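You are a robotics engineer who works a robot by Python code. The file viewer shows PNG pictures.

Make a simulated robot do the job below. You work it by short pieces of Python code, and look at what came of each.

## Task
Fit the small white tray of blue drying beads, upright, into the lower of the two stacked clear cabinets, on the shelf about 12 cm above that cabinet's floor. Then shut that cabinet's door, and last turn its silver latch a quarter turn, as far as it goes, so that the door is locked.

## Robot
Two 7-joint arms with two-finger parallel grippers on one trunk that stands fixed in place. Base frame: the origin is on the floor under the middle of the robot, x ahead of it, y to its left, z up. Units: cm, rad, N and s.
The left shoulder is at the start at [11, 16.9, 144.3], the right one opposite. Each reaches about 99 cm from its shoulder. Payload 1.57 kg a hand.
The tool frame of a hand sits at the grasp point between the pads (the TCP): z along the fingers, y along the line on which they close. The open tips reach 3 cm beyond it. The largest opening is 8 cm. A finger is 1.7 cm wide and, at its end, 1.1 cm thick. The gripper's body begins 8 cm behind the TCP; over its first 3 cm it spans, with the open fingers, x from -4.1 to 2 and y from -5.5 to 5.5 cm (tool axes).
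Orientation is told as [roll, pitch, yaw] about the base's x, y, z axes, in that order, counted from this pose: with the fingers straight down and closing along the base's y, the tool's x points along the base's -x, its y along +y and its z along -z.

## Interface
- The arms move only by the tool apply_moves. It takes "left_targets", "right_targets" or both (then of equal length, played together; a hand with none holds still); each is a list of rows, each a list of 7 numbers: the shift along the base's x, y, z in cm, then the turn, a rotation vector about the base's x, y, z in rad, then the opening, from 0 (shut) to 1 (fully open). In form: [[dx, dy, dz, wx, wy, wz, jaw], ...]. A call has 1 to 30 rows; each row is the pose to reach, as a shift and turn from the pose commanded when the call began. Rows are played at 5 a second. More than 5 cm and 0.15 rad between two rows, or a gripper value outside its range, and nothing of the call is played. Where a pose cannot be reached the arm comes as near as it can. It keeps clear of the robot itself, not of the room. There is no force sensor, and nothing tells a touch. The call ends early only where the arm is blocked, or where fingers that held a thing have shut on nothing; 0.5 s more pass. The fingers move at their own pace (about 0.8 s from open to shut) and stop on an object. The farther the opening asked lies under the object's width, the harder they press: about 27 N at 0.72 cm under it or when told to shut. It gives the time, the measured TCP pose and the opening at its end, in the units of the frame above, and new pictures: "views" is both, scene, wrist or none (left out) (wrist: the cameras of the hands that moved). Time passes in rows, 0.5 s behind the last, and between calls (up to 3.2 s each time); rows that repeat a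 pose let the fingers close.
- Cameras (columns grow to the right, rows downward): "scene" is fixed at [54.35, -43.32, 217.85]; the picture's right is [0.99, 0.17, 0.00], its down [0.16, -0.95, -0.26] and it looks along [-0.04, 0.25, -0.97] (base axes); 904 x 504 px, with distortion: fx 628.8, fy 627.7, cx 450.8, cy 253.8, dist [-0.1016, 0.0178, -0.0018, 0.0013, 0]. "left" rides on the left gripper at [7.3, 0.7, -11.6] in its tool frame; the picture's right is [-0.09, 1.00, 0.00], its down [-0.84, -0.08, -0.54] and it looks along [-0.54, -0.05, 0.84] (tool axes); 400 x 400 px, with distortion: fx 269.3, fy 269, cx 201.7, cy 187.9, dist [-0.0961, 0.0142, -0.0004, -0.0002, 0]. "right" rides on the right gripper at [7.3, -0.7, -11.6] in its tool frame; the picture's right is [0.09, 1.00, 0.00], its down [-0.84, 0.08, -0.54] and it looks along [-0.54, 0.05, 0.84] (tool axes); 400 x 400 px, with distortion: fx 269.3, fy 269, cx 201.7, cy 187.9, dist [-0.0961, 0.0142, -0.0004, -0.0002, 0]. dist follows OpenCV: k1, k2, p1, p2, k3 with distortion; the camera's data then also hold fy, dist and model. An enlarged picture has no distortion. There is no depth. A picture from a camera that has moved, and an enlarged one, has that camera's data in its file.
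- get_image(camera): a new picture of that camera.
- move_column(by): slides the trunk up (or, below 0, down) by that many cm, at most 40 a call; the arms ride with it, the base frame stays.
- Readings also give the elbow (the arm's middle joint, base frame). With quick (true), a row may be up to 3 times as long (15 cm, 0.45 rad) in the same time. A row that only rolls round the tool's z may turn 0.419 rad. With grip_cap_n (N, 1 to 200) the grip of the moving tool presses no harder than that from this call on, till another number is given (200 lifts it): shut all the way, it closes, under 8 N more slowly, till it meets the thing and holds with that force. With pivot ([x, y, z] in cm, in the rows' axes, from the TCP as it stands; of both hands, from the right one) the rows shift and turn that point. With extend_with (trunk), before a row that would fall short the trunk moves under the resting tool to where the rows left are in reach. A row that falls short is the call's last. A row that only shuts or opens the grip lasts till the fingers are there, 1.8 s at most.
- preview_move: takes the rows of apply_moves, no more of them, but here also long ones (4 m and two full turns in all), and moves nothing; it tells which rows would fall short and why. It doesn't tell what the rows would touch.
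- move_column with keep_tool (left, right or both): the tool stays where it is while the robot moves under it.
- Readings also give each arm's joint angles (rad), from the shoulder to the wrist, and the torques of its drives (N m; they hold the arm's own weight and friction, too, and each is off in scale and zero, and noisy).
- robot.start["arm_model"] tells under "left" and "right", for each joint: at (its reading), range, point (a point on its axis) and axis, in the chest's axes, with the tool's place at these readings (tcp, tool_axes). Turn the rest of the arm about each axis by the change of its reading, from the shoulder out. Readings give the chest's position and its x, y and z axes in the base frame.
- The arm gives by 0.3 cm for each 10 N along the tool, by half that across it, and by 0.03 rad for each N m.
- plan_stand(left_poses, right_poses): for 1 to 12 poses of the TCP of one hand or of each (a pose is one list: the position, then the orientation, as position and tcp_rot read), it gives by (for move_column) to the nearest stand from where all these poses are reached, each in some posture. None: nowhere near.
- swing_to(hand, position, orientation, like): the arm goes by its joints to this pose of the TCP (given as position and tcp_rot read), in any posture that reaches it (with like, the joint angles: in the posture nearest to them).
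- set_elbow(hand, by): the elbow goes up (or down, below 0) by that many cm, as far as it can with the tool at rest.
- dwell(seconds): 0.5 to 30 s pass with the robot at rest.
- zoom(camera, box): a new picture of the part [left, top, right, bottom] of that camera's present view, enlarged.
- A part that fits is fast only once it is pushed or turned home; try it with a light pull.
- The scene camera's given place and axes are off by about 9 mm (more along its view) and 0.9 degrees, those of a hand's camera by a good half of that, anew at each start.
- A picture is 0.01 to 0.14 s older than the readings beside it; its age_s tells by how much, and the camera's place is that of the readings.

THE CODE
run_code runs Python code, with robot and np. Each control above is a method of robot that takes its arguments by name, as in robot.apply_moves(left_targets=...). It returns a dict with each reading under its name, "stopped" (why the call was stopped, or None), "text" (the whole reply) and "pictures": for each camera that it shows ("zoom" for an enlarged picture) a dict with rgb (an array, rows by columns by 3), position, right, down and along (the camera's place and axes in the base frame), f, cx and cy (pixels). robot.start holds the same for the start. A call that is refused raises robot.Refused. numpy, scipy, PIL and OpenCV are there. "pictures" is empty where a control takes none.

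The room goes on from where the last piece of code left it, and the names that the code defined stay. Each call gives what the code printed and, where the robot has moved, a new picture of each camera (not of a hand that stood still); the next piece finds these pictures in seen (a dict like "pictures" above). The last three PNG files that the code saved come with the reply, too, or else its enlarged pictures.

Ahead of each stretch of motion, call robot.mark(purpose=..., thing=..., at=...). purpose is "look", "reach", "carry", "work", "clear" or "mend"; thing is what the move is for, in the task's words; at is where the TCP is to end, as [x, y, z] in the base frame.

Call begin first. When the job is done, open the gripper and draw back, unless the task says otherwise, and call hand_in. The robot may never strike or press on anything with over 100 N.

Request:
begin()

```text
The code runs in /workdir/runs/start0.
t: 0.0
left_position: [65.47, 16.87, 118.95]
left_tcp_rot: [-0.003, 0.002, 0.001]
left_grip_width: 8.06
left_joint angles: [0.838, 0.646, -0.518, 0.082, 0.36, -0.688, 0.344]
left_joint torques: [-1.66, 7.5, 5.13, 3.29, -0.06, 0.03, 0.0]
left_elbow: [46.8, 23.48, 140.17]
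right_position: [65.61, -16.89, 118.99]
right_tcp_rot: [0.001, 0.001, 0.0]
right_grip_width: 7.98
right_joint angles: [0.838, 0.646, -0.518, 0.082, 0.36, -0.688, 0.344]
right_joint torques: [-0.62, 8.43, 3.99, 2.23, -0.03, -0.25, 0.08]
right_elbow: [46.91, -23.54, 140.06]
trunk travel left (down, up): [-75.7, 13.3]
chest position: [0.44, -0.03, 136.35]
chest axes: [[1.0, 0.0, -0.0034], [0.0, 1.0, 0.0], [0.0034, 0.0, 1.0]]
at 0 s; pictures: scene, right, left
```

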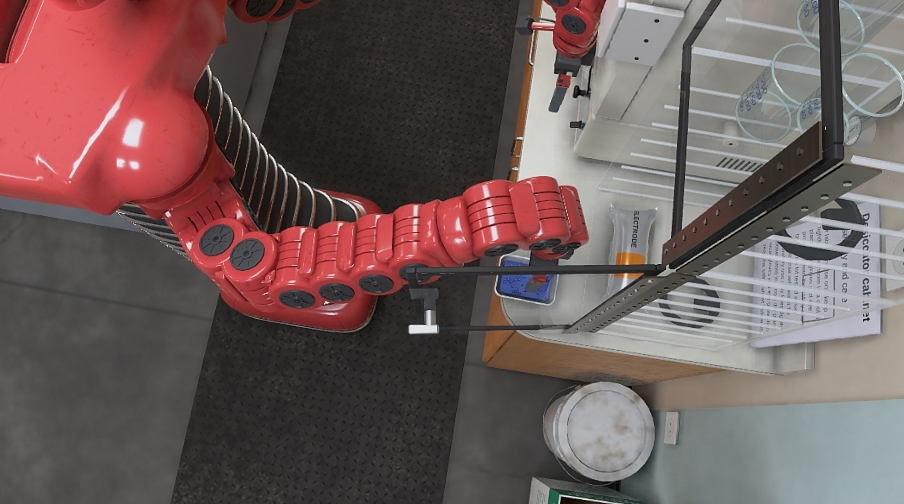

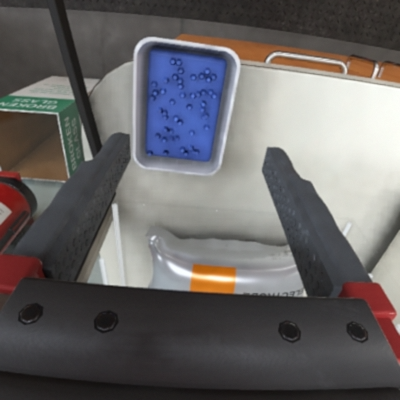

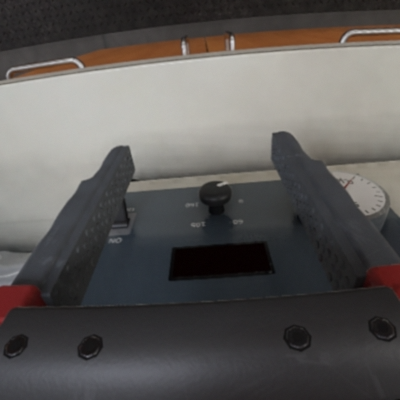

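```python
import json
from PIL import Image
s=robot.start
print(s.keys())
print(s['text'])
print(json.dumps(s['arm_model'],default=lambda o:o.tolist() if hasattr(o,'tolist') else str(o)))
for k,p in s['pictures'].items():
    print(k,{a:b for a,b in p.items() if a!='rgb'})
Image.fromarray(s['pictures']['scene']['rgb']).resize((1808,1008),Image.LANCZOS).save('scene0.png')
```

```text
dict_keys(['stopped', 'text', 't', 'left_position', 'left_tcp_rot', 'left_grip_width', 'left_joint angles', 'left_joint torques', 'left_elbow', 'right_position', 'right_tcp_rot', 'right_grip_width', 'right_joint angles', 'right_joint torques', 'right_elbow', 'trunk travel left (down, up)', 'chest position', 'chest axes', 'pictures', 'arm_model'])
t: 0.0
left_position: [65.47, 16.87, 118.95]
left_tcp_rot: [-0.003, 0.002, 0.001]
left_grip_width: 8.06
left_joint angles: [0.838, 0.646, -0.518, 0.082, 0.36, -0.688, 0.344]
left_joint torques: [-1.66, 7.5, 5.13, 3.29, -0.06, 0.03, 0.0]
left_elbow: [46.8, 23.48, 140.17]
right_position: [65.61, -16.89, 118.99]
right_tcp_rot: [0.001, 0.001, 0.0]
right_grip_width: 7.98
right_joint angles: [0.838, 0.646, -0.518, 0.082, 0.36, -0.688, 0.344]
right_joint torques: [-0.62, 8.43, 3.99, 2.23, -0.03, -0.25, 0.08]
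right_elbow: [46.91, -23.54, 140.06]
trunk travel left (down, up): [-75.7, 13.3]
chest position: [0.44, -0.03, 136.35]
chest axes: [[1.0, 0.0, -0.0034], [0.0, 1.0, 0.0], [0.0034, 0.0, 1.0]]
{"left": {"at": [0.83828, 0.64647, -0.51801, 0.08238, 0.36024, -0.68783, 0.34366], "range": [[-2.46091, 2.46091], [-0.41888, 0.64577], [-0.62832, 0.62832], [-0.29671, 0.64577], [-2.86234, 2.86234], [-0.68068, 0.68068], [-3.00197, 3.00197]], "point": [[10.51, 16.94, 7.99], [16.58, 23.63, -6.66], [25.4, 29.19, -2.76], [46.5, 23.39, 4.13], [51.26, 21.68, 6.88], [64.56, 16.92, 3.99], [64.59, 16.91, -2.01]], "axis": [[-0.0034, 0.0, 1.0], [2.2305, -2.0062, 0.0076], [-0.488, -0.5355, 1.8642], [-0.6267, -3.7505, -1.2414], [-0.8266, 0.2965, -0.4784], [-1.0116, -2.8243, -0.0024], [-0.006, 0.0013, 1.0]], "slides": [false, false, false, false, false, false, false], "tcp": [64.69, 16.89, -17.51], "tool_axes": [[-1.0, 0.0003, -0.006], [0.0003, 1.0, -0.0013], [0.006, -0.0013, -1.0]]}, "right": {"at": [0.83846, 0.64595, -0.51819, 0.08255, 0.35919, -0.68783, 0.34366], "range": [[-2.46091, 2.46091], [-0.41888, 0.64577], [-0.62832, 0.62832], [-0.29671, 0.64577], [-2.86234, 2.86234], [-0.68068, 0.68068], [-3.00197, 3.00197]], "point": [[10.51, -16.93, 7.99], [16.58, -23.63, -6.67], [25.4, -29.19, -2.78], [46.5, -23.38, 4.1], [51.26, -21.68, 6.85], [64.56, -16.92, 3.96], [64.6, -16.91, -2.04]], "axis": [[0.0034, 0.0, -1.0], [-2.2308, -2.0059, -0.0075], [0.4862, -0.5337, -1.8651], [0.6291, -3.7514, 1.2375], [0.8265, 0.2965, 0.4785], [1.0116, -2.8243, 0.0024], [0.0062, 0.0014, -1.0]], "slides": [false, false, false, false, false, false, false], "tcp": [64.69, -16.89, -17.54], "tool_axes": [[-1.0, -0.0003, -0.0062], [-0.0003, 1.0, 0.0014], [0.0062, 0.0014, -1.0]]}}
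scene {'position': array([ 54.35, -43.32, 217.85]), 'right': array([0.9858, 0.1679, 0.    ]), 'down': array([ 0.1623, -0.9527, -0.2568]), 'along': array([-0.0431,  0.2531, -0.9665]), 'f': 628.8, 'cx': 450.8, 'cy': 253.8, 'fy': 627.7, 'dist': array([-0.1016,  0.0178, -0.0018,  0.0013,  0.    ]), 'model': 'radial', 'age_s': 0.054}
right {'position': array([ 58.25, -17.55, 130.5 ]), 'right': array([-0.0924,  0.9957,  0.0019]), 'down': array([0.8364, 0.0766, 0.5427]), 'along': array([ 0.5402,  0.0517, -0.8399]), 'f': 269.3, 'cx': 201.7, 'cy': 187.9, 'fy': 269.0, 'dist': array([-0.0961,  0.0142, -0.0004, -0.0002,  0.    ]), 'model': 'radial', 'age_s': 0.055}
left {'position': array([ 58.02,  17.49, 130.44]), 'right': array([9.320e-02, 9.956e-01, 4.000e-04]), 'down': array([ 0.8379, -0.0785,  0.5402]), 'along': array([ 0.5379, -0.0501, -0.8415]), 'f': 269.3, 'cx': 201.7, 'cy': 187.9, 'fy': 269.0, 'dist': array([-0.0961,  0.0142, -0.0004, -0.0002,  0.    ]), 'model': 'radial', 'age_s': 0.026}
at 0 s; pictures: scene0.png
```

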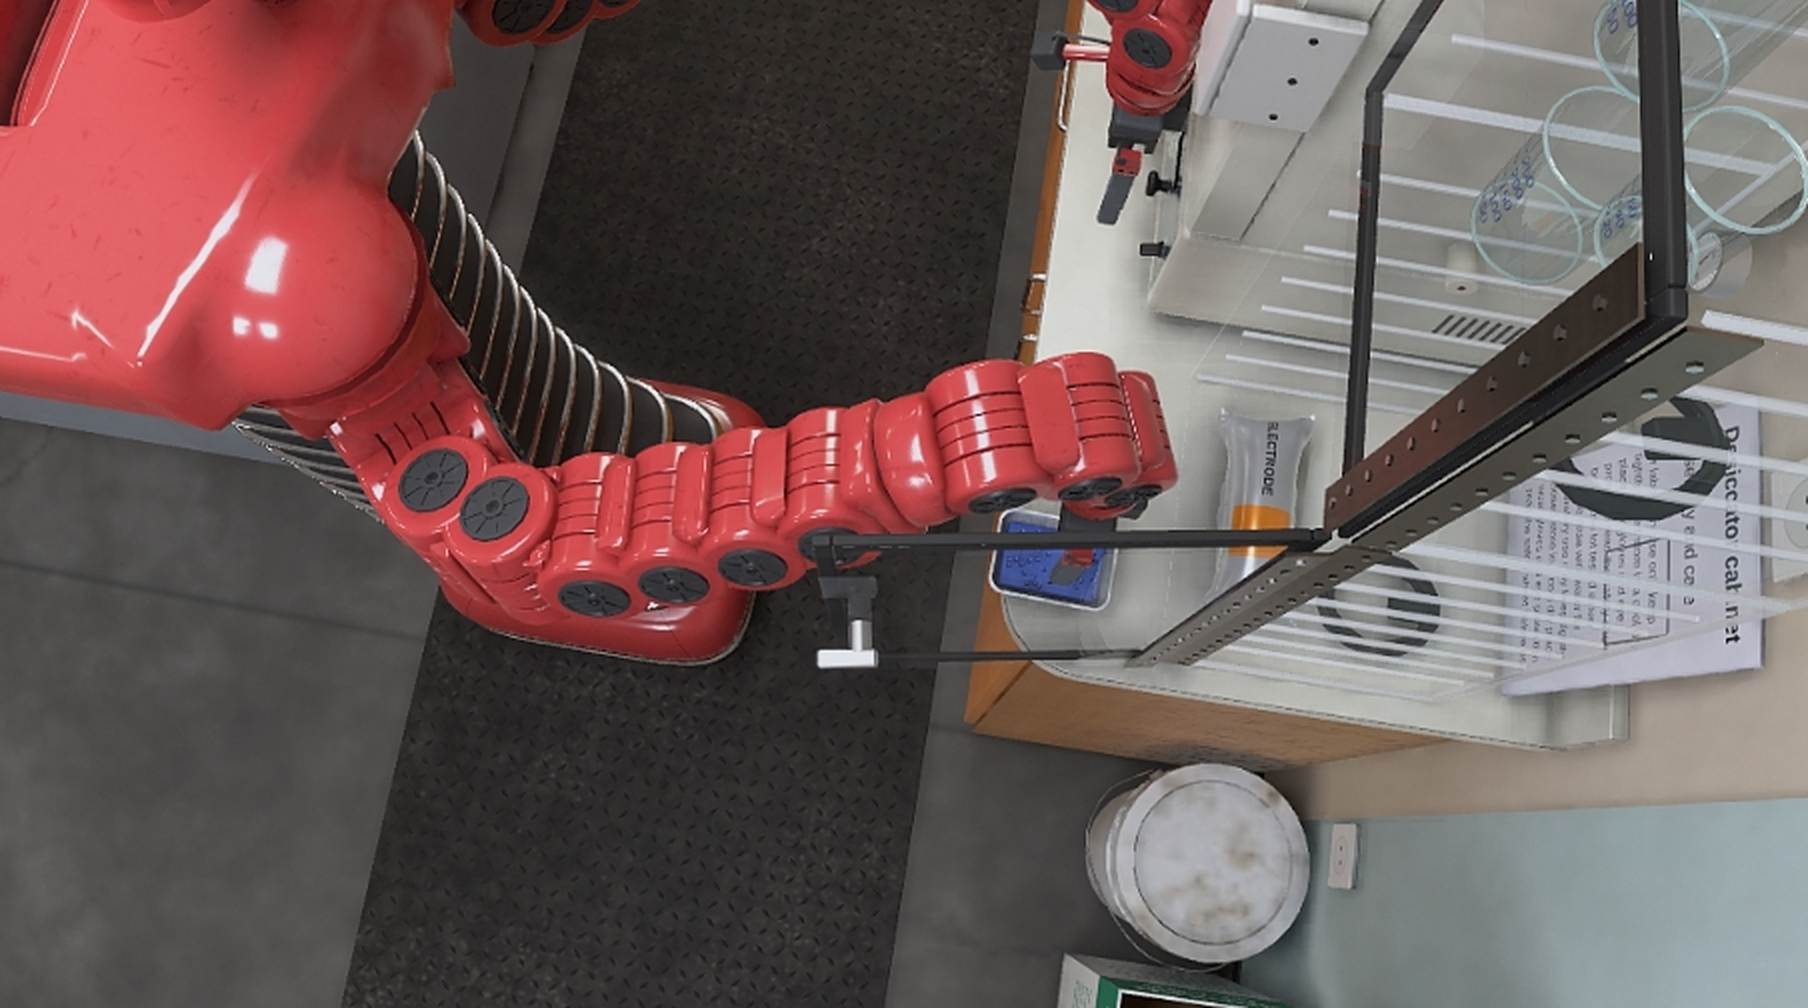

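```python
z1=robot.zoom(camera='scene',box=[380,200,620,380])
z2=robot.zoom(camera='scene',box=[560,100,904,400])
z3=robot.zoom(camera='scene',box=[560,0,904,220])
print(z1['text'],z1['pictures']['zoom']['rgb'].shape)
```

```text
2.78 times; it has an f, cx and cy of its own (506, 904, 3)
at 0 s; pictures: 002_zoom.png, 003_zoom.png, 004_zoom.png
```

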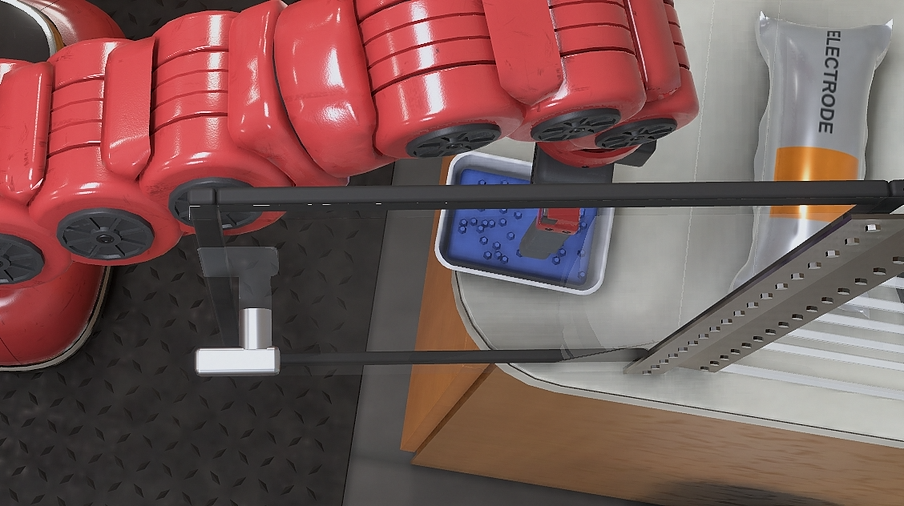

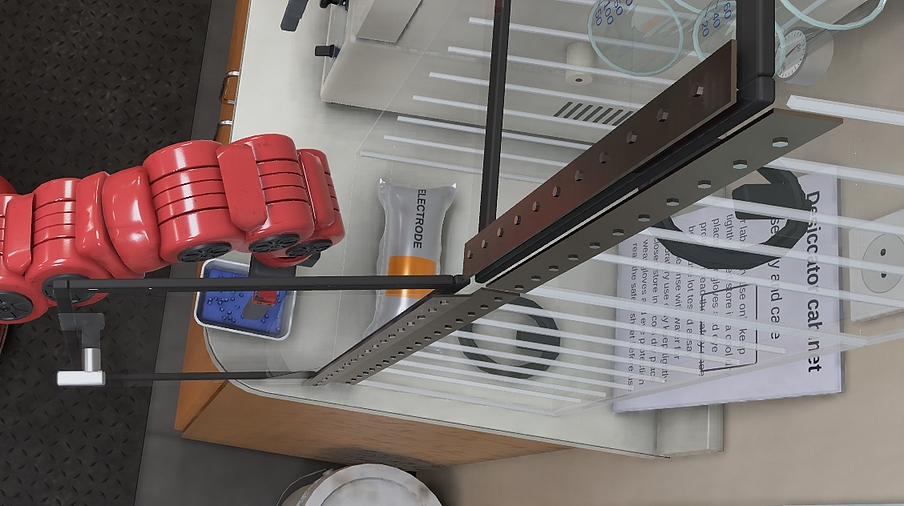

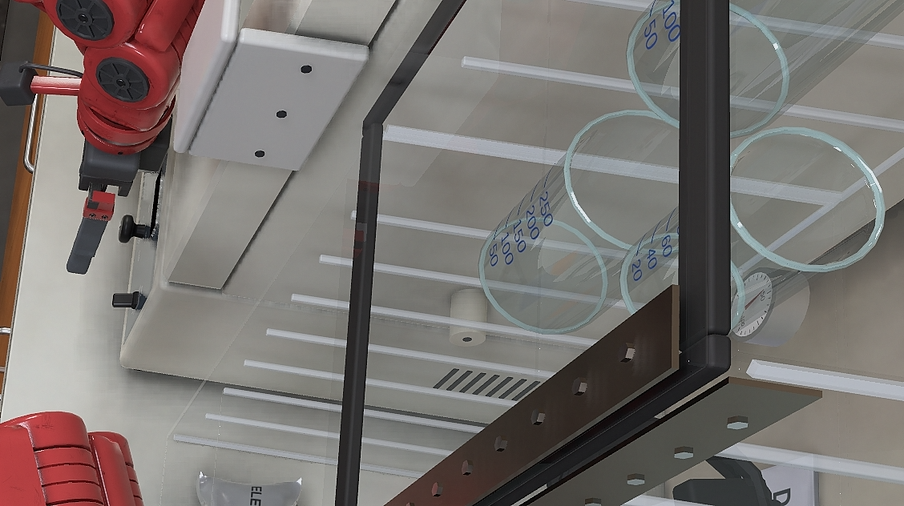

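```python
import cv2
from scipy.spatial.transform import Rotation as Rot
def ray(p,u,v):
    fx=p['f']; fy=p.get('fy',fx)
    if p.get('dist') is not None:
        K=np.array([[fx,0,p['cx']],[0,fy,p['cy']],[0,0,1.]])
        x,y=cv2.undistortPoints(np.array([[[u,v]]],float),K,np.array(p['dist'],float))[0,0]
    else:
        x,y=(u-p['cx'])/fx,(v-p['cy'])/fy
    d=x*np.array(p['right'])+y*np.array(p['down'])+np.array(p['along'])
    return np.array(p['position'],float),d/np.linalg.norm(d)
def onz(p,u,v,z):
    o,d=ray(p,u,v); return o+d*(z-o[2])/d[2]
def onplane(p,u,v,pt,n):
    o,d=ray(p,u,v); n=np.array(n,float); return o+d*((np.array(pt)-o)@n)/(d@n)
def proj(p,P):
    P=np.atleast_2d(np.array(P,float))-p['position']
    x=P@p['right']/(P@p['along']); y=P@p['down']/(P@p['along'])
    if p.get('dist') is not None:
        k1,k2,p1,p2,k3=p['dist']; r2=x*x+y*y; f=1+k1*r2+k2*r2*r2+k3*r2**3
        x,y=x*f+2*p1*x*y+p2*(r2+2*x*x), y*f+p1*(r2+2*y*y)+2*p2*x*y
    return np.stack([p['f']*x+p['cx'],p.get('fy',p['f'])*y+p['cy']],1)
def tri(*obs):
    A=np.zeros((3,3));b=np.zeros(3);R=[]
    for p,u,v in obs:
        o,d=ray(p,u,v);M=np.eye(3)-np.outer(d,d);A+=M;b+=M@o;R.append((o,M))
    X=np.linalg.solve(A,b)
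    return X.round(2),[round(float(np.linalg.norm(M@(X-o))),2) for o,M in R]
def Z(cam,box): return robot.zoom(camera=cam,box=box)['pictures']['zoom']
S0=s['pictures']['scene'];R0=s['pictures']['right'];L0=s['pictures']['left']
zs1=z1['pictures']['zoom'];zs2=z2['pictures']['zoom'];zs3=z3['pictures']['zoom']
print({a:b for a,b in zs1.items() if a!='rgb'})
zr1=Z('right',[0,0,400,400]); zr2=Z('right',[105,20,270,185]); zs4=Z('scene',[480,235,600,325])
print(zr1['rgb'].shape,zr2['rgb'].shape,zs4['rgb'].shape)
```

```text
{'position': array([ 54.35, -43.32, 217.85]), 'right': array([0.9858, 0.1679, 0.    ]), 'down': array([ 0.1623, -0.9527, -0.2568]), 'along': array([-0.0431,  0.2531, -0.9665]), 'f': 1748.4, 'cx': 313.2, 'cy': 150.5, 'age_s': 0.054}
(400, 400, 3) (400, 400, 3) (506, 904, 3)
at 0 s; pictures: 005_zoom.png, 006_zoom.png, 007_zoom.png
```

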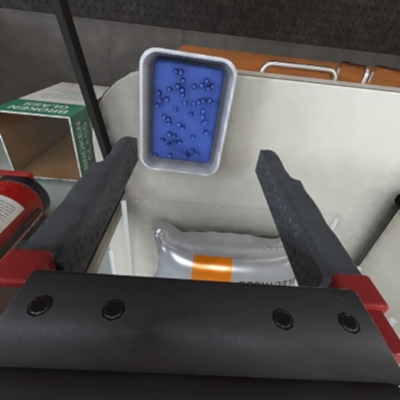

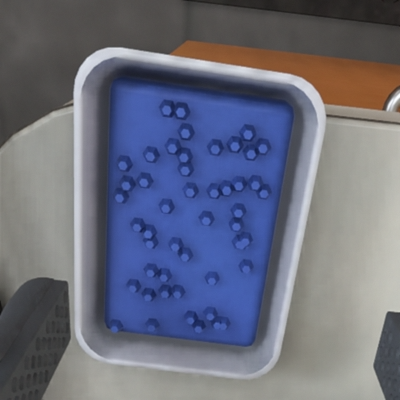

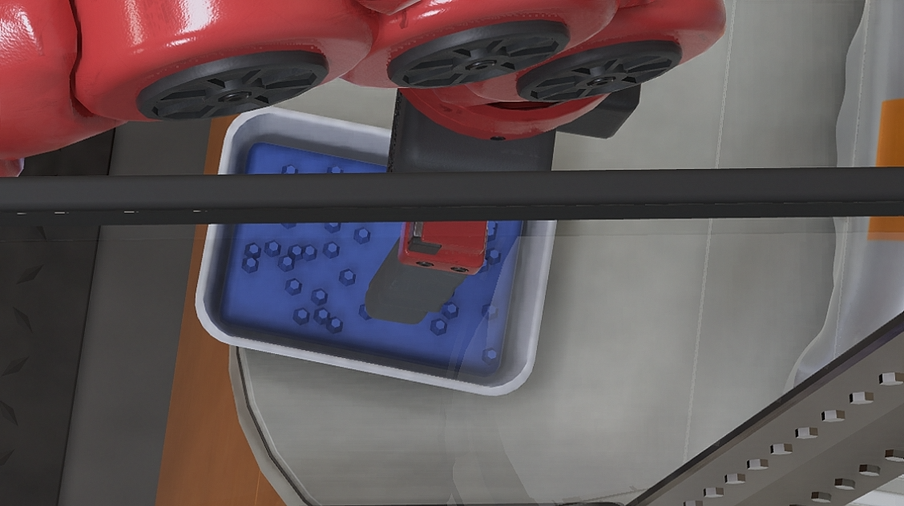

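```python
for a,b in [((115,326),(490,355)),((152,325),(489,312)),((167,108),(250,265)),((181,110),(253,250)),((124,163),(302,316)),((121,197),(335,325))]:
    print(tri((zr2,*a),(zs4,*b)))
# rim corner points (mid-arc)
for a,b in [((84,56),(202,327)),((84,356),(521,389)),((318,88),(237,116))]:
    print('rim',tri((zr2,*a),(zs4,*b)))
# bag corners
print('bag +y near',tri((zr1,287,243),(zs1,762,14)))
print('orange',tri((zr1,232,258),(zs1,777,148)), tri((zr1,194,256),(zs1,772,219)))
zs5=Z('scene',[560,240,720,350]); zs6=Z('scene',[580,100,760,230]); zs7=Z('scene',[395,255,475,345])
```

```text
(array([ 67.24, -20.62, 112.16]), [0.06, 0.06])
(array([ 66.98, -19.38, 112.44]), [0.03, 0.03])
(array([ 60.04, -19.17, 113.09]), [0.55, 0.55])
(array([ 60.02, -18.79, 113.51]), [0.53, 0.53])
(array([ 61.72, -20.36, 112.61]), [0.42, 0.42])
(array([ 62.69, -20.45, 112.62]), [0.37, 0.37])
rim (array([ 59.01, -21.28, 112.47]), [0.64, 0.64])
rim (array([ 68.26, -21.59, 112.51]), [0.05, 0.05])
rim (array([ 58.69, -16.29, 119.46]), [0.55, 0.55])
bag +y near (array([ 76.8 ,  -4.09, 111.98]), [2.14, 2.14])
orange (array([ 77.8 , -11.83, 113.75]), [0.7, 0.7]) (array([ 77.89, -16.07, 113.71]), [0.45, 0.45])
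at 0 s; pictures: 008_zoom.png, 009_zoom.png, 010_zoom.png
```

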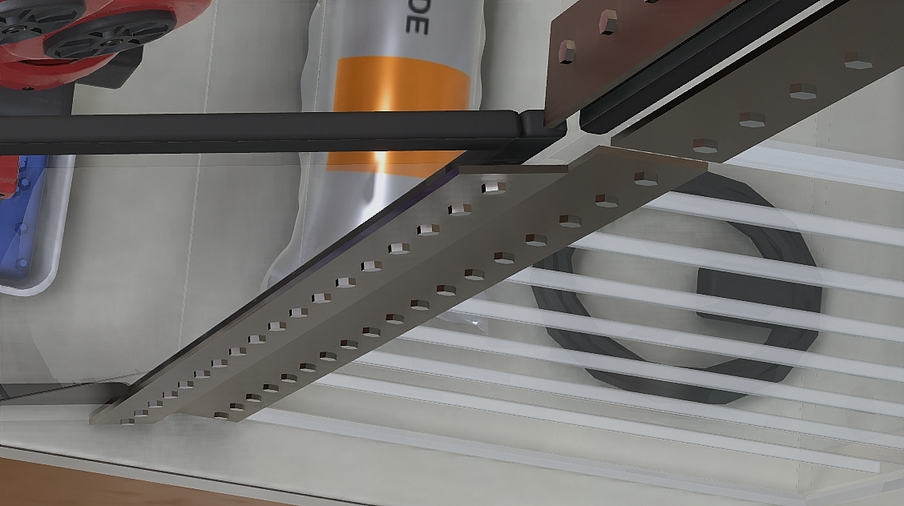

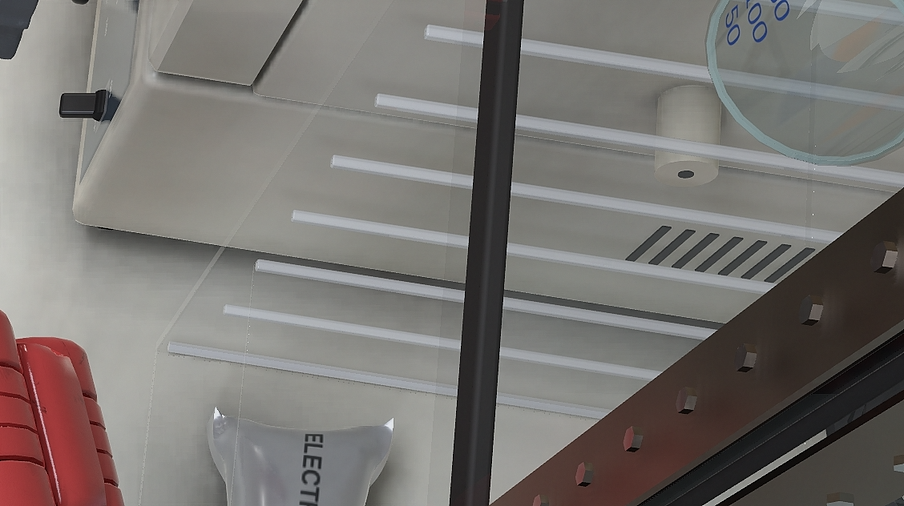

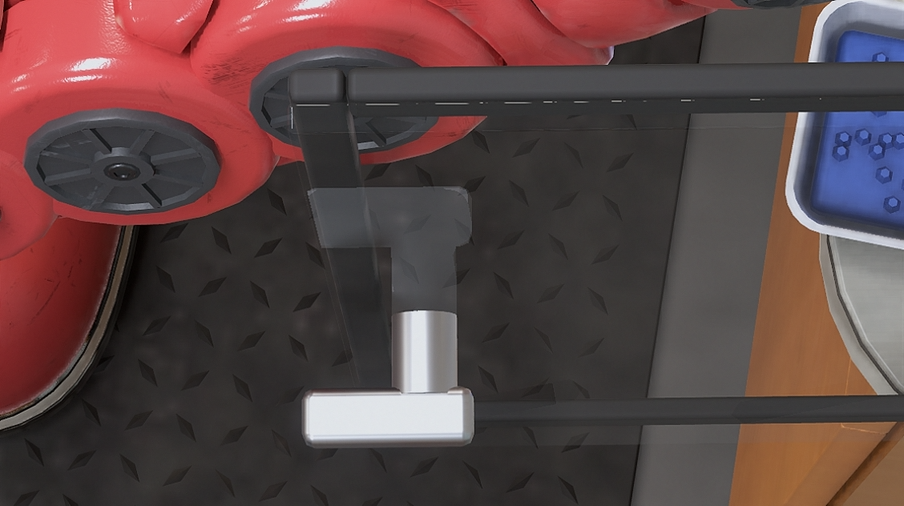

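```python
from scipy.optimize import brentq, least_squares
def ratio(pa,a1,a2,pb,b1,b2):
    f=lambda z: np.linalg.norm(onz(pa,*a1,z)-onz(pa,*a2,z))-np.linalg.norm(onz(pb,*b1,z)-onz(pb,*b2,z))
    z=brentq(f,40,128); return round(z,2), onz(pa,*a1,z).round(2),onz(pa,*a2,z).round(2),onz(pb,*b1,z).round(2),onz(pb,*b2,z).round(2)
print(ratio(zr2,(115,326),(167,108),zs4,(490,355),(250,265)))
print(ratio(zr2,(152,325),(124,163),zs4,(489,312),(302,316)))
print(ratio(zr2,(84,56),(84,356),zs4,(202,327),(521,389)))
print(ratio(zr2,(318,88),(84,356),zs4,(237,116),(521,389)))
print(ratio(zr1,(232,258),(194,256),zs1,(777,148),(772,219)))
zl1=Z('left',[0,0,400,400]); zs8=Z('scene',[500,0,640,140]); zr3=Z('right',[60,180,220,340])
```

```text
(108.61, array([ 69.04, -21.17, 108.61]), array([ 61.17, -19.42, 108.61]), array([ 67.63, -19.91, 108.61]), array([ 59.73, -18.3 , 108.61]))
(108.83, array([ 68.76, -19.72, 108.83]), array([ 62.93, -20.77, 108.83]), array([ 67.4 , -18.59, 108.83]), array([ 61.58, -19.71, 108.83]))
(109.44, array([ 59.89, -21.85, 109.44]), array([ 70.02, -22.24, 109.44]), array([ 58.49, -20.72, 109.44]), array([ 68.63, -20.99, 109.44]))
(109.46, array([ 60.08, -14.8 , 109.46]), array([ 70.  , -22.23, 109.46]), array([ 58.57, -13.76, 109.46]), array([ 68.62, -21.  , 109.46]))
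(110.73, array([ 81.03, -11.67, 110.73]), array([ 81.09, -16.32, 110.73]), array([ 78.54, -10.17, 110.73]), array([ 78.69, -14.82, 110.73]))
at 0 s; pictures: 011_zoom.png, 012_zoom.png, 013_zoom.png
```

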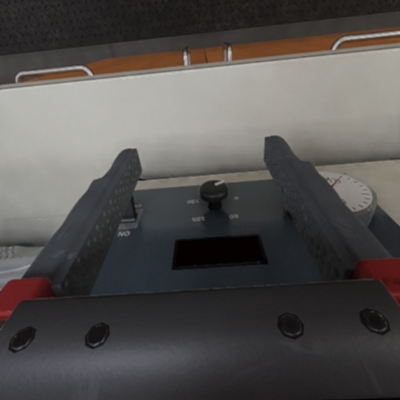

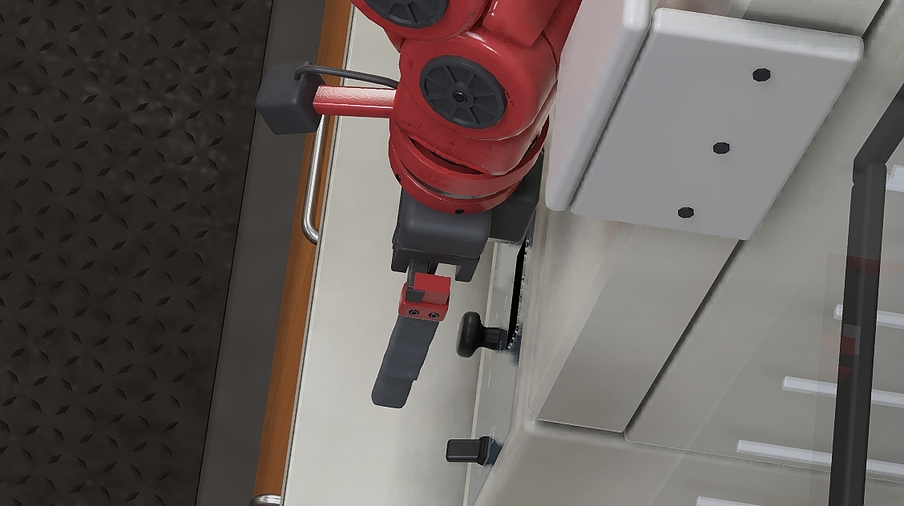

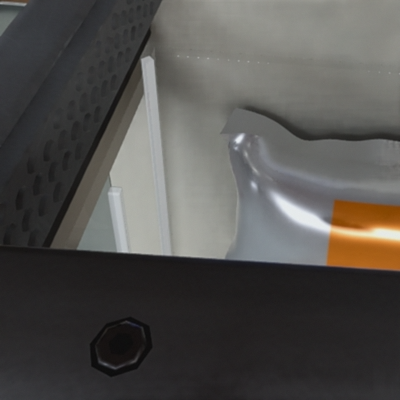

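```python
# finger tips in scene
print('right -y tip outer', proj(zs4,[[65.61-.85,-16.89-5.1,115.99],[65.61+.85,-16.89-5.1,115.99]]), 'seen (366,316),(420,324)')
print('left -y tip outer', proj(zs8,[[65.47-.85,16.87-5.13,115.95],[65.47+.85,16.87-5.13,115.95]]), 'seen (373,403),(402,408)')
print(onz(zs4,393,320,116),onz(zs8,387,406,116))
def corr(p,rv=(0,0,0),dp=(0,0,0)):
    q=dict(p);R=Rot.from_rotvec(rv).as_matrix()
    for k in('right','down','along'): q[k]=R@np.array(p[k])
    q['position']=np.array(p['position'])+dp; return q
def res(x):
    r=[]
    r+=list(onz(corr(zs4,x[:3],x[3:]),393,320,116)[:2]-[65.61,-21.99])
    r+=list(onz(corr(zs8,x[:3],x[3:]),387,406,116)[:2]-[65.47,11.74])
    return np.r_[np.array(r)/0.15,x[:3]/0.009,x[3:]/0.55]
xs=least_squares(res,np.zeros(6)).x;print(xs,res(xs))
C=lambda p:corr(p,xs[:3],xs[3:])
for zc in (106.5,107,107.5):
    print('zc',zc)
    fl=onz(C(zs6),160,345,zc+.5); print('floor front left',fl, 'bead',onz(C(zs6),168,347,zc+1))
    print('floor front edge',onz(C(zs6),140,505,zc+.5),onz(C(zs5),212,30,zc+.5),onz(C(zs5),181,335,zc+.5))
    print('wrist: floor edge',onz(zr3,178,57,zc+.5),onz(zr3,390,73,zc+.5),'bead',onz(zr3,148,58,zc+1), onz(zr1,336,217,zc+1))
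    print('counter edge',onz(zr1,240,70,zc),onz(zr1,399,88,zc),onz(zl1,0,86,zc),onz(zl1,399,45,zc),onz(C(zs8),280,500,zc),onz(C(zs8),352,10,zc))
    b=onz(C(zs6),168,347,zc+1); b2=onz(C(zs6),600,413,zc+1); print('bead dir',b2)
    n=np.cross(b2-b,[0,0,1]);
    for uv in [(224,309),(256,266),(293,215),(332,160),(376,100),(426,32)]:
        print('  rail',onplane(C(zs6),*uv,b,n).round(2))
```

```text
right -y tip outer [[421.25285152 360.69290196]
 [478.51784638 370.24719817]] seen (366,316),(420,324)
left -y tip outer [[407.95017791 423.16185729]
 [440.9207947  428.23476298]] seen (373,403),(402,408)
[ 63.7739286  -20.92954699 116.        ] [ 63.43549278  12.48134425 116.        ]
[-0.00427606 -0.01217258 -0.00616377  0.40243558 -0.51049742  0.40816611] [-0.07483832  0.97354615 -0.12471651 -0.72040693 -0.47511742 -1.35250869
 -0.68486368  0.73170105 -0.92817712  0.74212019]
zc 106.5
floor front left [ 76.44333759   2.16970028 107.        ] bead [ 76.75031692   1.92394492 107.5       ]
floor front edge [ 76.34128208  -6.304914   107.        ] [ 76.26605365  -9.64908067 107.        ] [ 76.39325052 -22.3438001  107.        ]
wrist: floor edge [ 76.17619163 -23.98502337 107.        ] [ 76.2100378  -14.18337416 107.        ] bead [ 75.97363831 -25.19337058 107.5       ] [ 76.07900955   1.0408927  107.5       ]
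counter edge [ 60.8317778  -13.75602258 106.5       ] [ 60.96868352   1.50448055 106.5       ] [ 60.4401298   -1.71445199 106.5       ] [ 60.49279308  34.37927783 106.5       ] [ 61.26733529  10.08813394 106.5       ] [ 61.27301887  42.01214136 106.5       ]
bead dir [ 98.24532784   2.0269188  107.5       ]
  rail [ 78.05   1.93 113.17]
  rail [ 78.11   1.93 118.48]
  rail [ 78.13   1.93 124.16]
  rail [ 78.11   1.93 129.66]
  rail [ 78.15   1.93 135.05]
  rail [ 78.19   1.93 140.5 ]
zc 107
floor front left [ 76.34585754   1.962973   107.5       ] bead [ 76.65101101   1.71739382 108.        ]
floor front edge [ 76.24426068  -6.47355593 107.5       ] [ 76.16937033  -9.80269374 107.5       ] [ 76.29599556 -22.44036244 107.5       ]
wrist: floor edge [ 75.7947833  -23.84810798 107.5       ] [ 75.82790934 -14.25500449 107.5       ] bead [ 75.58834182 -25.02721035 108.        ] [ 75.69142238   0.63674286 108.        ]
counter edge [ 60.77799076 -13.83506378 107.        ] [ 60.91204428   1.10751221 107.        ] [ 60.38958406  -1.3133565  107.        ] [ 60.44114744  34.02653602 107.        ] [ 61.23818798   9.8469049  107.        ] [ 61.24384613  41.62808603 107.        ]
bead dir [ 98.04898614   1.81990284 108.        ]
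  rail [ 77.95   1.72 113.64]
  rail [ 78.     1.72 118.93]
  rail [ 78.02   1.72 124.58]
  rail [ 78.01   1.72 130.06]
  rail [ 78.04   1.72 135.43]
  rail [ 78.09   1.72 140.85]
zc 107.5
floor front left [ 76.2483775    1.75624571 108.        ] bead [ 76.5517051    1.51084272 108.5       ]
floor front edge [ 76.14723928  -6.64219786 108.        ] [ 76.07268701  -9.95630681 108.        ] [ 76.19874061 -22.53692478 108.        ]
wrist: floor edge [ 75.41337496 -23.71119259 108.        ] [ 75.44578088 -14.32663483 108.        ] bead [ 75.20304534 -24.86105012 108.5       ] [ 75.30383522   0.23259302 108.5       ]
counter edge [ 60.72420372 -13.91410497 107.5       ] [ 60.85540504   0.71054386 107.5       ] [ 60.33903833  -0.91226101 107.5       ] [ 60.38950181  33.67379421 107.5       ] [ 61.20904067   9.60567585 107.5       ] [ 61.2146734  41.2440307 107.5      ]
bead dir [ 97.85264445   1.61288688 108.5       ]
  rail [ 77.84   1.52 114.12]
  rail [ 77.89   1.52 119.38]
  rail [ 77.91   1.52 125.01]
  rail [ 77.9    1.52 130.46]
  rail [ 77.94   1.52 135.8 ]
  rail [ 77.98   1.52 141.21]
at 0 s; pictures: none, as the robot has not moved
```

```python
b1=onz(C(zs1),640,356,107.7);b2=onz(C(zs1),285,358,107.7);print(b1,b2,np.degrees(np.arctan2(*(b2-b1)[1::-1])))
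print('wrist door bottom',onz(zr1,62,0,107.7),onz(zr1,106,150,107.7))
n=np.cross(b2-b1,[0,0,1]);n/=np.linalg.norm(n);print(n)
print('top',onplane(C(zs1),190,197,b1,n),onplane(C(zs1),890,192,b1,n),onplane(C(zs5),560,122,b1,n))
for z in (148,150,152,154): print(z,onz(C(zs1),190,197,z),onz(C(zs5),562,122,z),'hinge top',onz(C(zs5),570,168,z),onz(C(zs5),600,146,z),onz(C(zs5),720,165,z),onz(C(zs5),460,168,z), 'upper door corner', onz(C(zs3),372,125,z+1))
print('hinge bottom',onz(C(zs5),90,423,107),onz(C(zs5),152,423,107),onz(C(zs5),178,413,107),onz(C(zs5),240,422,107))
for z in (126,128,130,132): print(z,'latch',onz(C(zs7),303,417,z),onz(C(zs7),473,417,z),onz(C(zs7),425,312,z),onz(C(zs7),425,392,z),onz(C(zs7),425,446,z),onz(C(zs7),425,188,z))
za=Z('scene',[640,60,780,200]);zb=Z('scene',[740,60,904,230]);zc_=Z('scene',[590,150,700,280])
```

```text
[ 74.01301747 -25.2572636  107.7       ] [ 51.78759404 -29.06682713 107.7       ] -170.27369630009957
wrist door bottom [ 57.21354578 -28.18612789 107.7       ] [ 69.37935454 -26.3991817  107.7       ]
[-0.16894188  0.98562601  0.        ]
top [ 48.40383914 -29.6468219  153.11452274] [ 74.76545846 -25.12829095 153.43345044] [ 75.41381661 -25.01715869 154.18092923]
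148 [ 47.90540155 -28.53324078 148.        ] [ 77.45751837 -23.19395887 148.        ] hinge top [ 77.75144467 -24.36596563 148.        ] [ 78.46682523 -23.66405341 148.        ] [ 81.53524075 -23.65634233 148.        ] [ 74.97603473 -24.82825712 148.        ] upper door corner [ 77.99286181   6.10112384 149.        ]
150 [ 48.10031224 -28.96869925 150.        ] [ 76.81118545 -23.7814077  150.        ] hinge top [ 77.09674471 -24.9200516  150.        ] [ 77.79176093 -24.23812031 150.        ] [ 80.77282958 -24.23062874 150.        ] [ 74.40034082 -25.36918329 150.        ] upper door corner [ 77.3217373    4.65922539 151.        ]
152 [ 48.29522294 -29.40415772 152.        ] [ 76.16485253 -24.36885652 152.        ] hinge top [ 76.44204476 -25.47413756 152.        ] [ 77.11669664 -24.81218722 152.        ] [ 80.01041841 -24.80491515 152.        ] [ 73.82464691 -25.91010946 152.        ] upper door corner [ 76.6506128    3.21732694 153.        ]
154 [ 48.49013363 -29.83961618 154.        ] [ 75.51851961 -24.95630534 154.        ] hinge top [ 75.7873448  -26.02822352 154.        ] [ 76.44163234 -25.38625412 154.        ] [ 79.24800725 -25.37920157 154.        ] [ 73.248953   -26.45103563 154.        ] upper door corner [ 75.97948829   1.77542849 155.        ]
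hinge bottom [ 73.23400805 -26.40689472 107.        ] [ 75.64764517 -26.00744449 107.        ] [ 76.61676114 -25.44755009 107.        ] [ 79.07138452 -25.40089632 107.        ]
126 latch [ 47.61770489 -32.44553203 126.        ] [ 52.01706027 -31.7170935  126.        ] [ 50.30149074 -29.18199402 126.        ] [ 50.66244794 -31.27399685 126.        ] [ 50.90376982 -32.67262825 126.        ] [ 49.73372993 -25.89141763 126.        ]
128 latch [ 47.77237371 -32.6923387  128.        ] [ 52.07635855 -31.97969148 128.        ] [ 50.39797965 -29.49954864 128.        ] [ 50.75111191 -31.5462004  128.        ] [ 50.98720234 -32.91451186 128.        ] [ 49.84252693 -26.28030634 128.        ]
130 latch [ 47.92704252 -32.93914537 130.        ] [ 52.13565683 -32.24228946 130.        ] [ 50.49446856 -29.81710326 130.        ] [ 50.83977588 -31.81840396 130.        ] [ 51.07063486 -33.15639547 130.        ] [ 49.95132392 -26.66919506 130.        ]
132 latch [ 48.08171134 -33.18595204 132.        ] [ 52.19495511 -32.50488743 132.        ] [ 50.59095746 -30.13465788 132.        ] [ 50.92843985 -32.09060752 132.        ] [ 51.15406739 -33.39827908 132.        ] [ 50.06012092 -27.05808377 132.        ]
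at 0 s; pictures: 014_zoom.png, 015_zoom.png, 016_zoom.png
```

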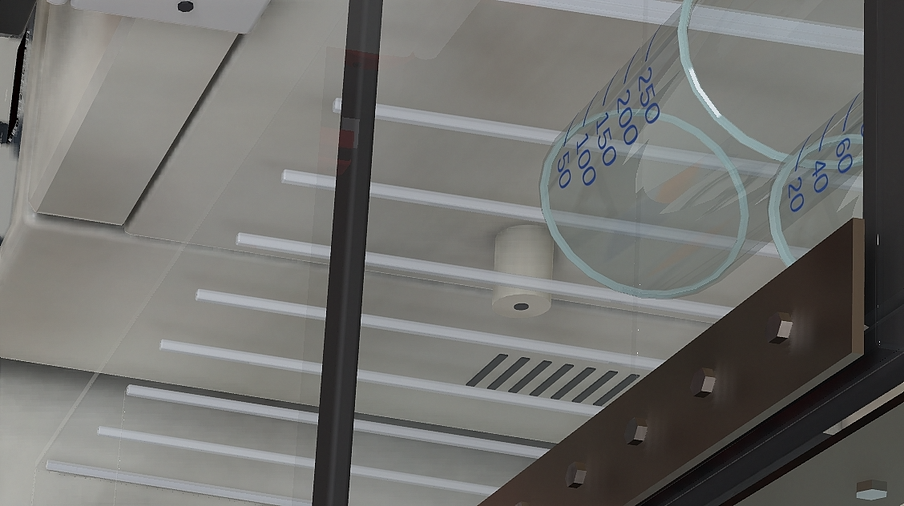

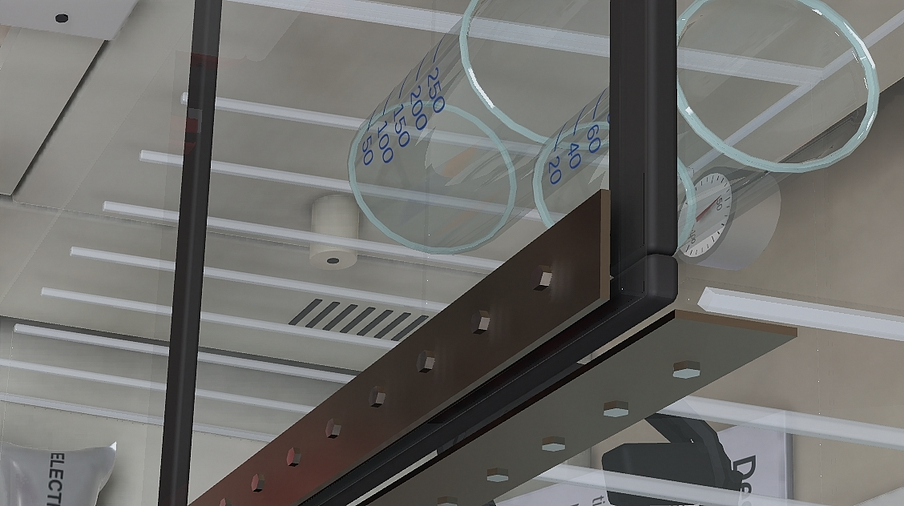

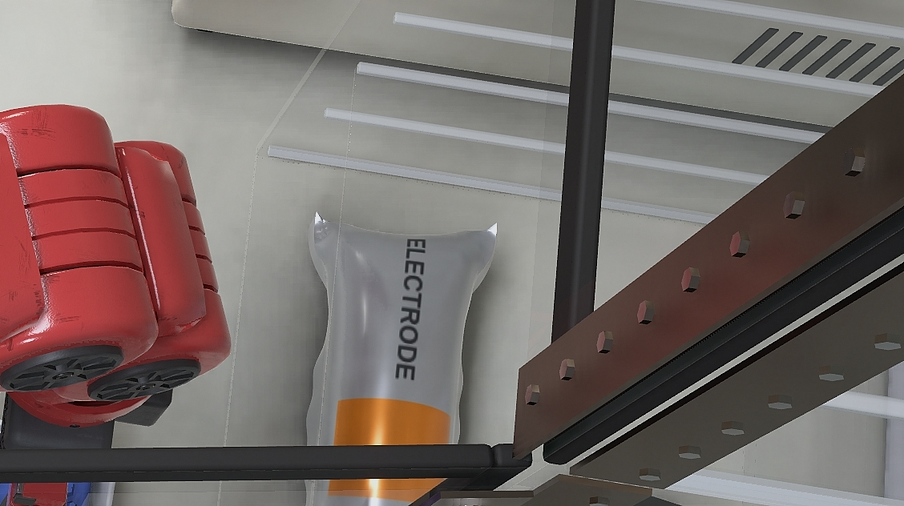

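```python
from scipy.ndimage import gaussian_filter
def enh(p,name,s=6,g=9):
    a=p['rgb'].astype(float).mean(2); h=gaussian_filter(a,0.8)-gaussian_filter(a,s)
    Image.fromarray(np.clip(128+g*h,0,255).astype(np.uint8)).save(name)
zd=Z('scene',[590,50,740,280])
print(zd['rgb'].shape)
enh(za,'e1.png',g=16);enh(zd,'e2.png',g=16);enh(zc_,'e3.png',g=16)
print(onz(C(za),638,300,119),onz(C(zc_),357,62,119),onz(C(zc_),333,440,119))
```

```text
(506, 904, 3)
[102.69257033  10.77249009 119.        ] [ 77.93421334   1.99789507 119.        ] [ 78.54825072 -15.41453042 119.        ]
at 0 s; pictures: e1.png, e2.png, e3.png
```

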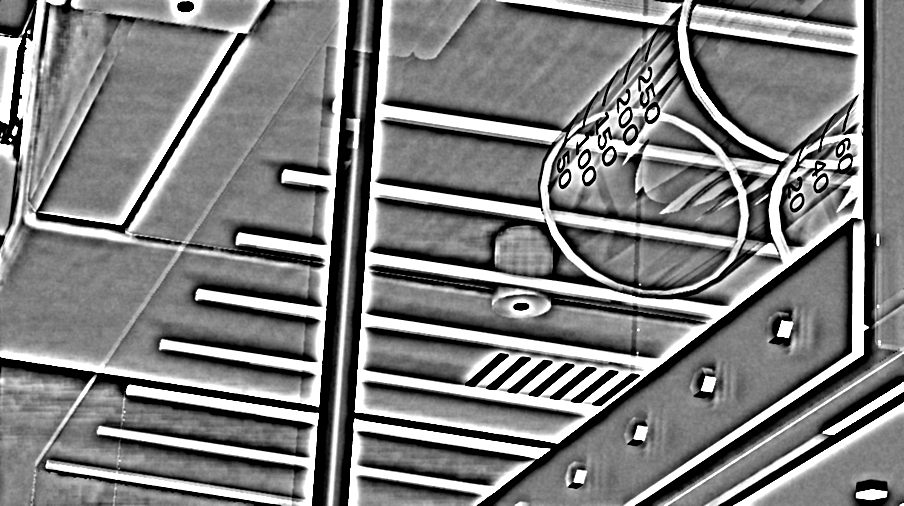

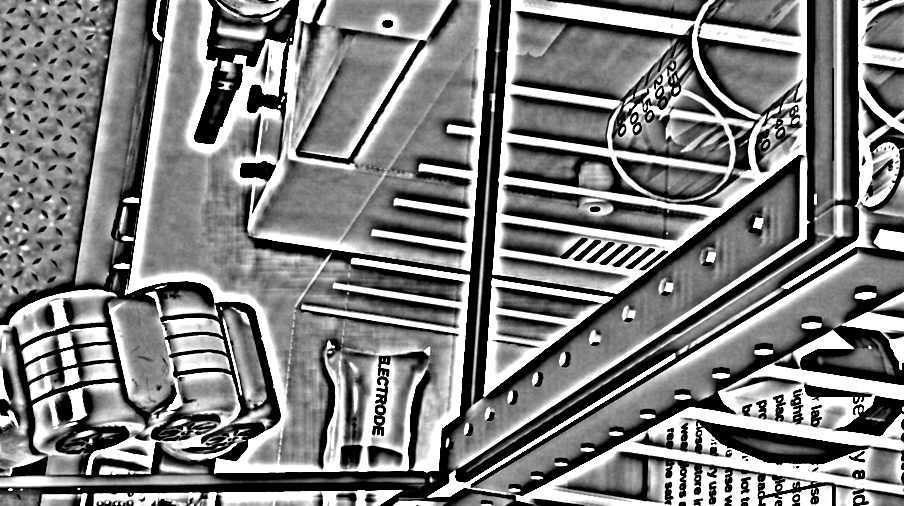

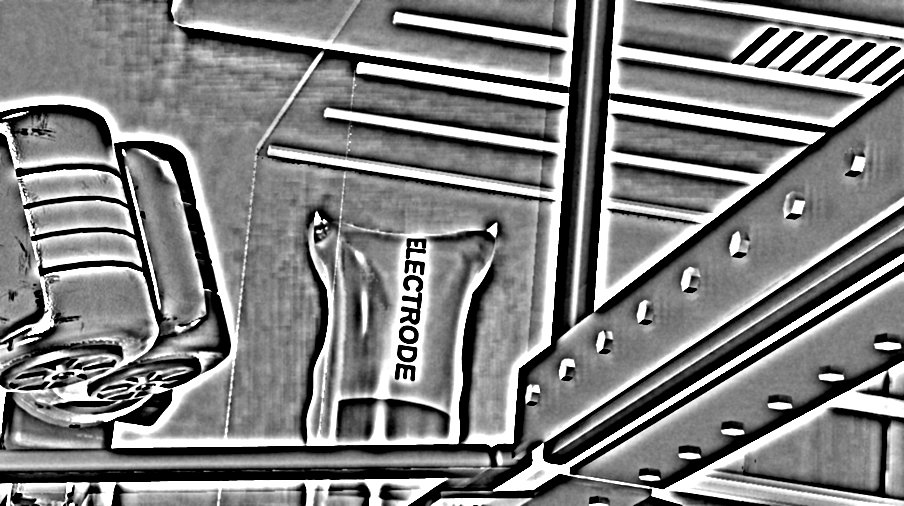

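```python
def ortho(p,z,x0,x1,y0,y1,sc=50,grid=True):
    xs_=np.arange(x0,x1,1/sc);ys_=np.arange(y1,y0,-1/sc)
    X,Y=np.meshgrid(xs_,ys_);uv=proj(p,np.stack([X.ravel(),Y.ravel(),np.full(X.size,z)],1)).astype(np.float32)
    im=cv2.remap(p['rgb'],uv[:,0].reshape(X.shape),uv[:,1].reshape(X.shape),cv2.INTER_CUBIC).copy()
    if grid:
        for x in range(int(np.ceil(x0)),int(x1)+1):
            u=int((x-x0)*sc);cv2.putText(im,str(x),(u+2,12),0,.4,(255,255,0),1)
            for y in range(int(np.ceil(y0)),int(y1)+1):
                v=int((y1-y)*sc);cv2.drawMarker(im,(u,v),(0,255,0),cv2.MARKER_CROSS,5)
        for y in range(int(np.ceil(y0)),int(y1)+1): cv2.putText(im,str(y),(0,int((y1-y)*sc)-2),0,.4,(255,255,0),1)
    return im
Image.fromarray(ortho(zr2,109.45,58,72,-24,-13,60)).save('o1.png')
Image.fromarray(ortho(C(zs4),109.45,58,72,-24,-13,60)).save('o2.png')
ze=Z('scene',[486,246,546,306]);Image.fromarray(ze['rgb']).save('o3.png')
```

```text
at 0 s; pictures: o1.png, o2.png, o3.png
```

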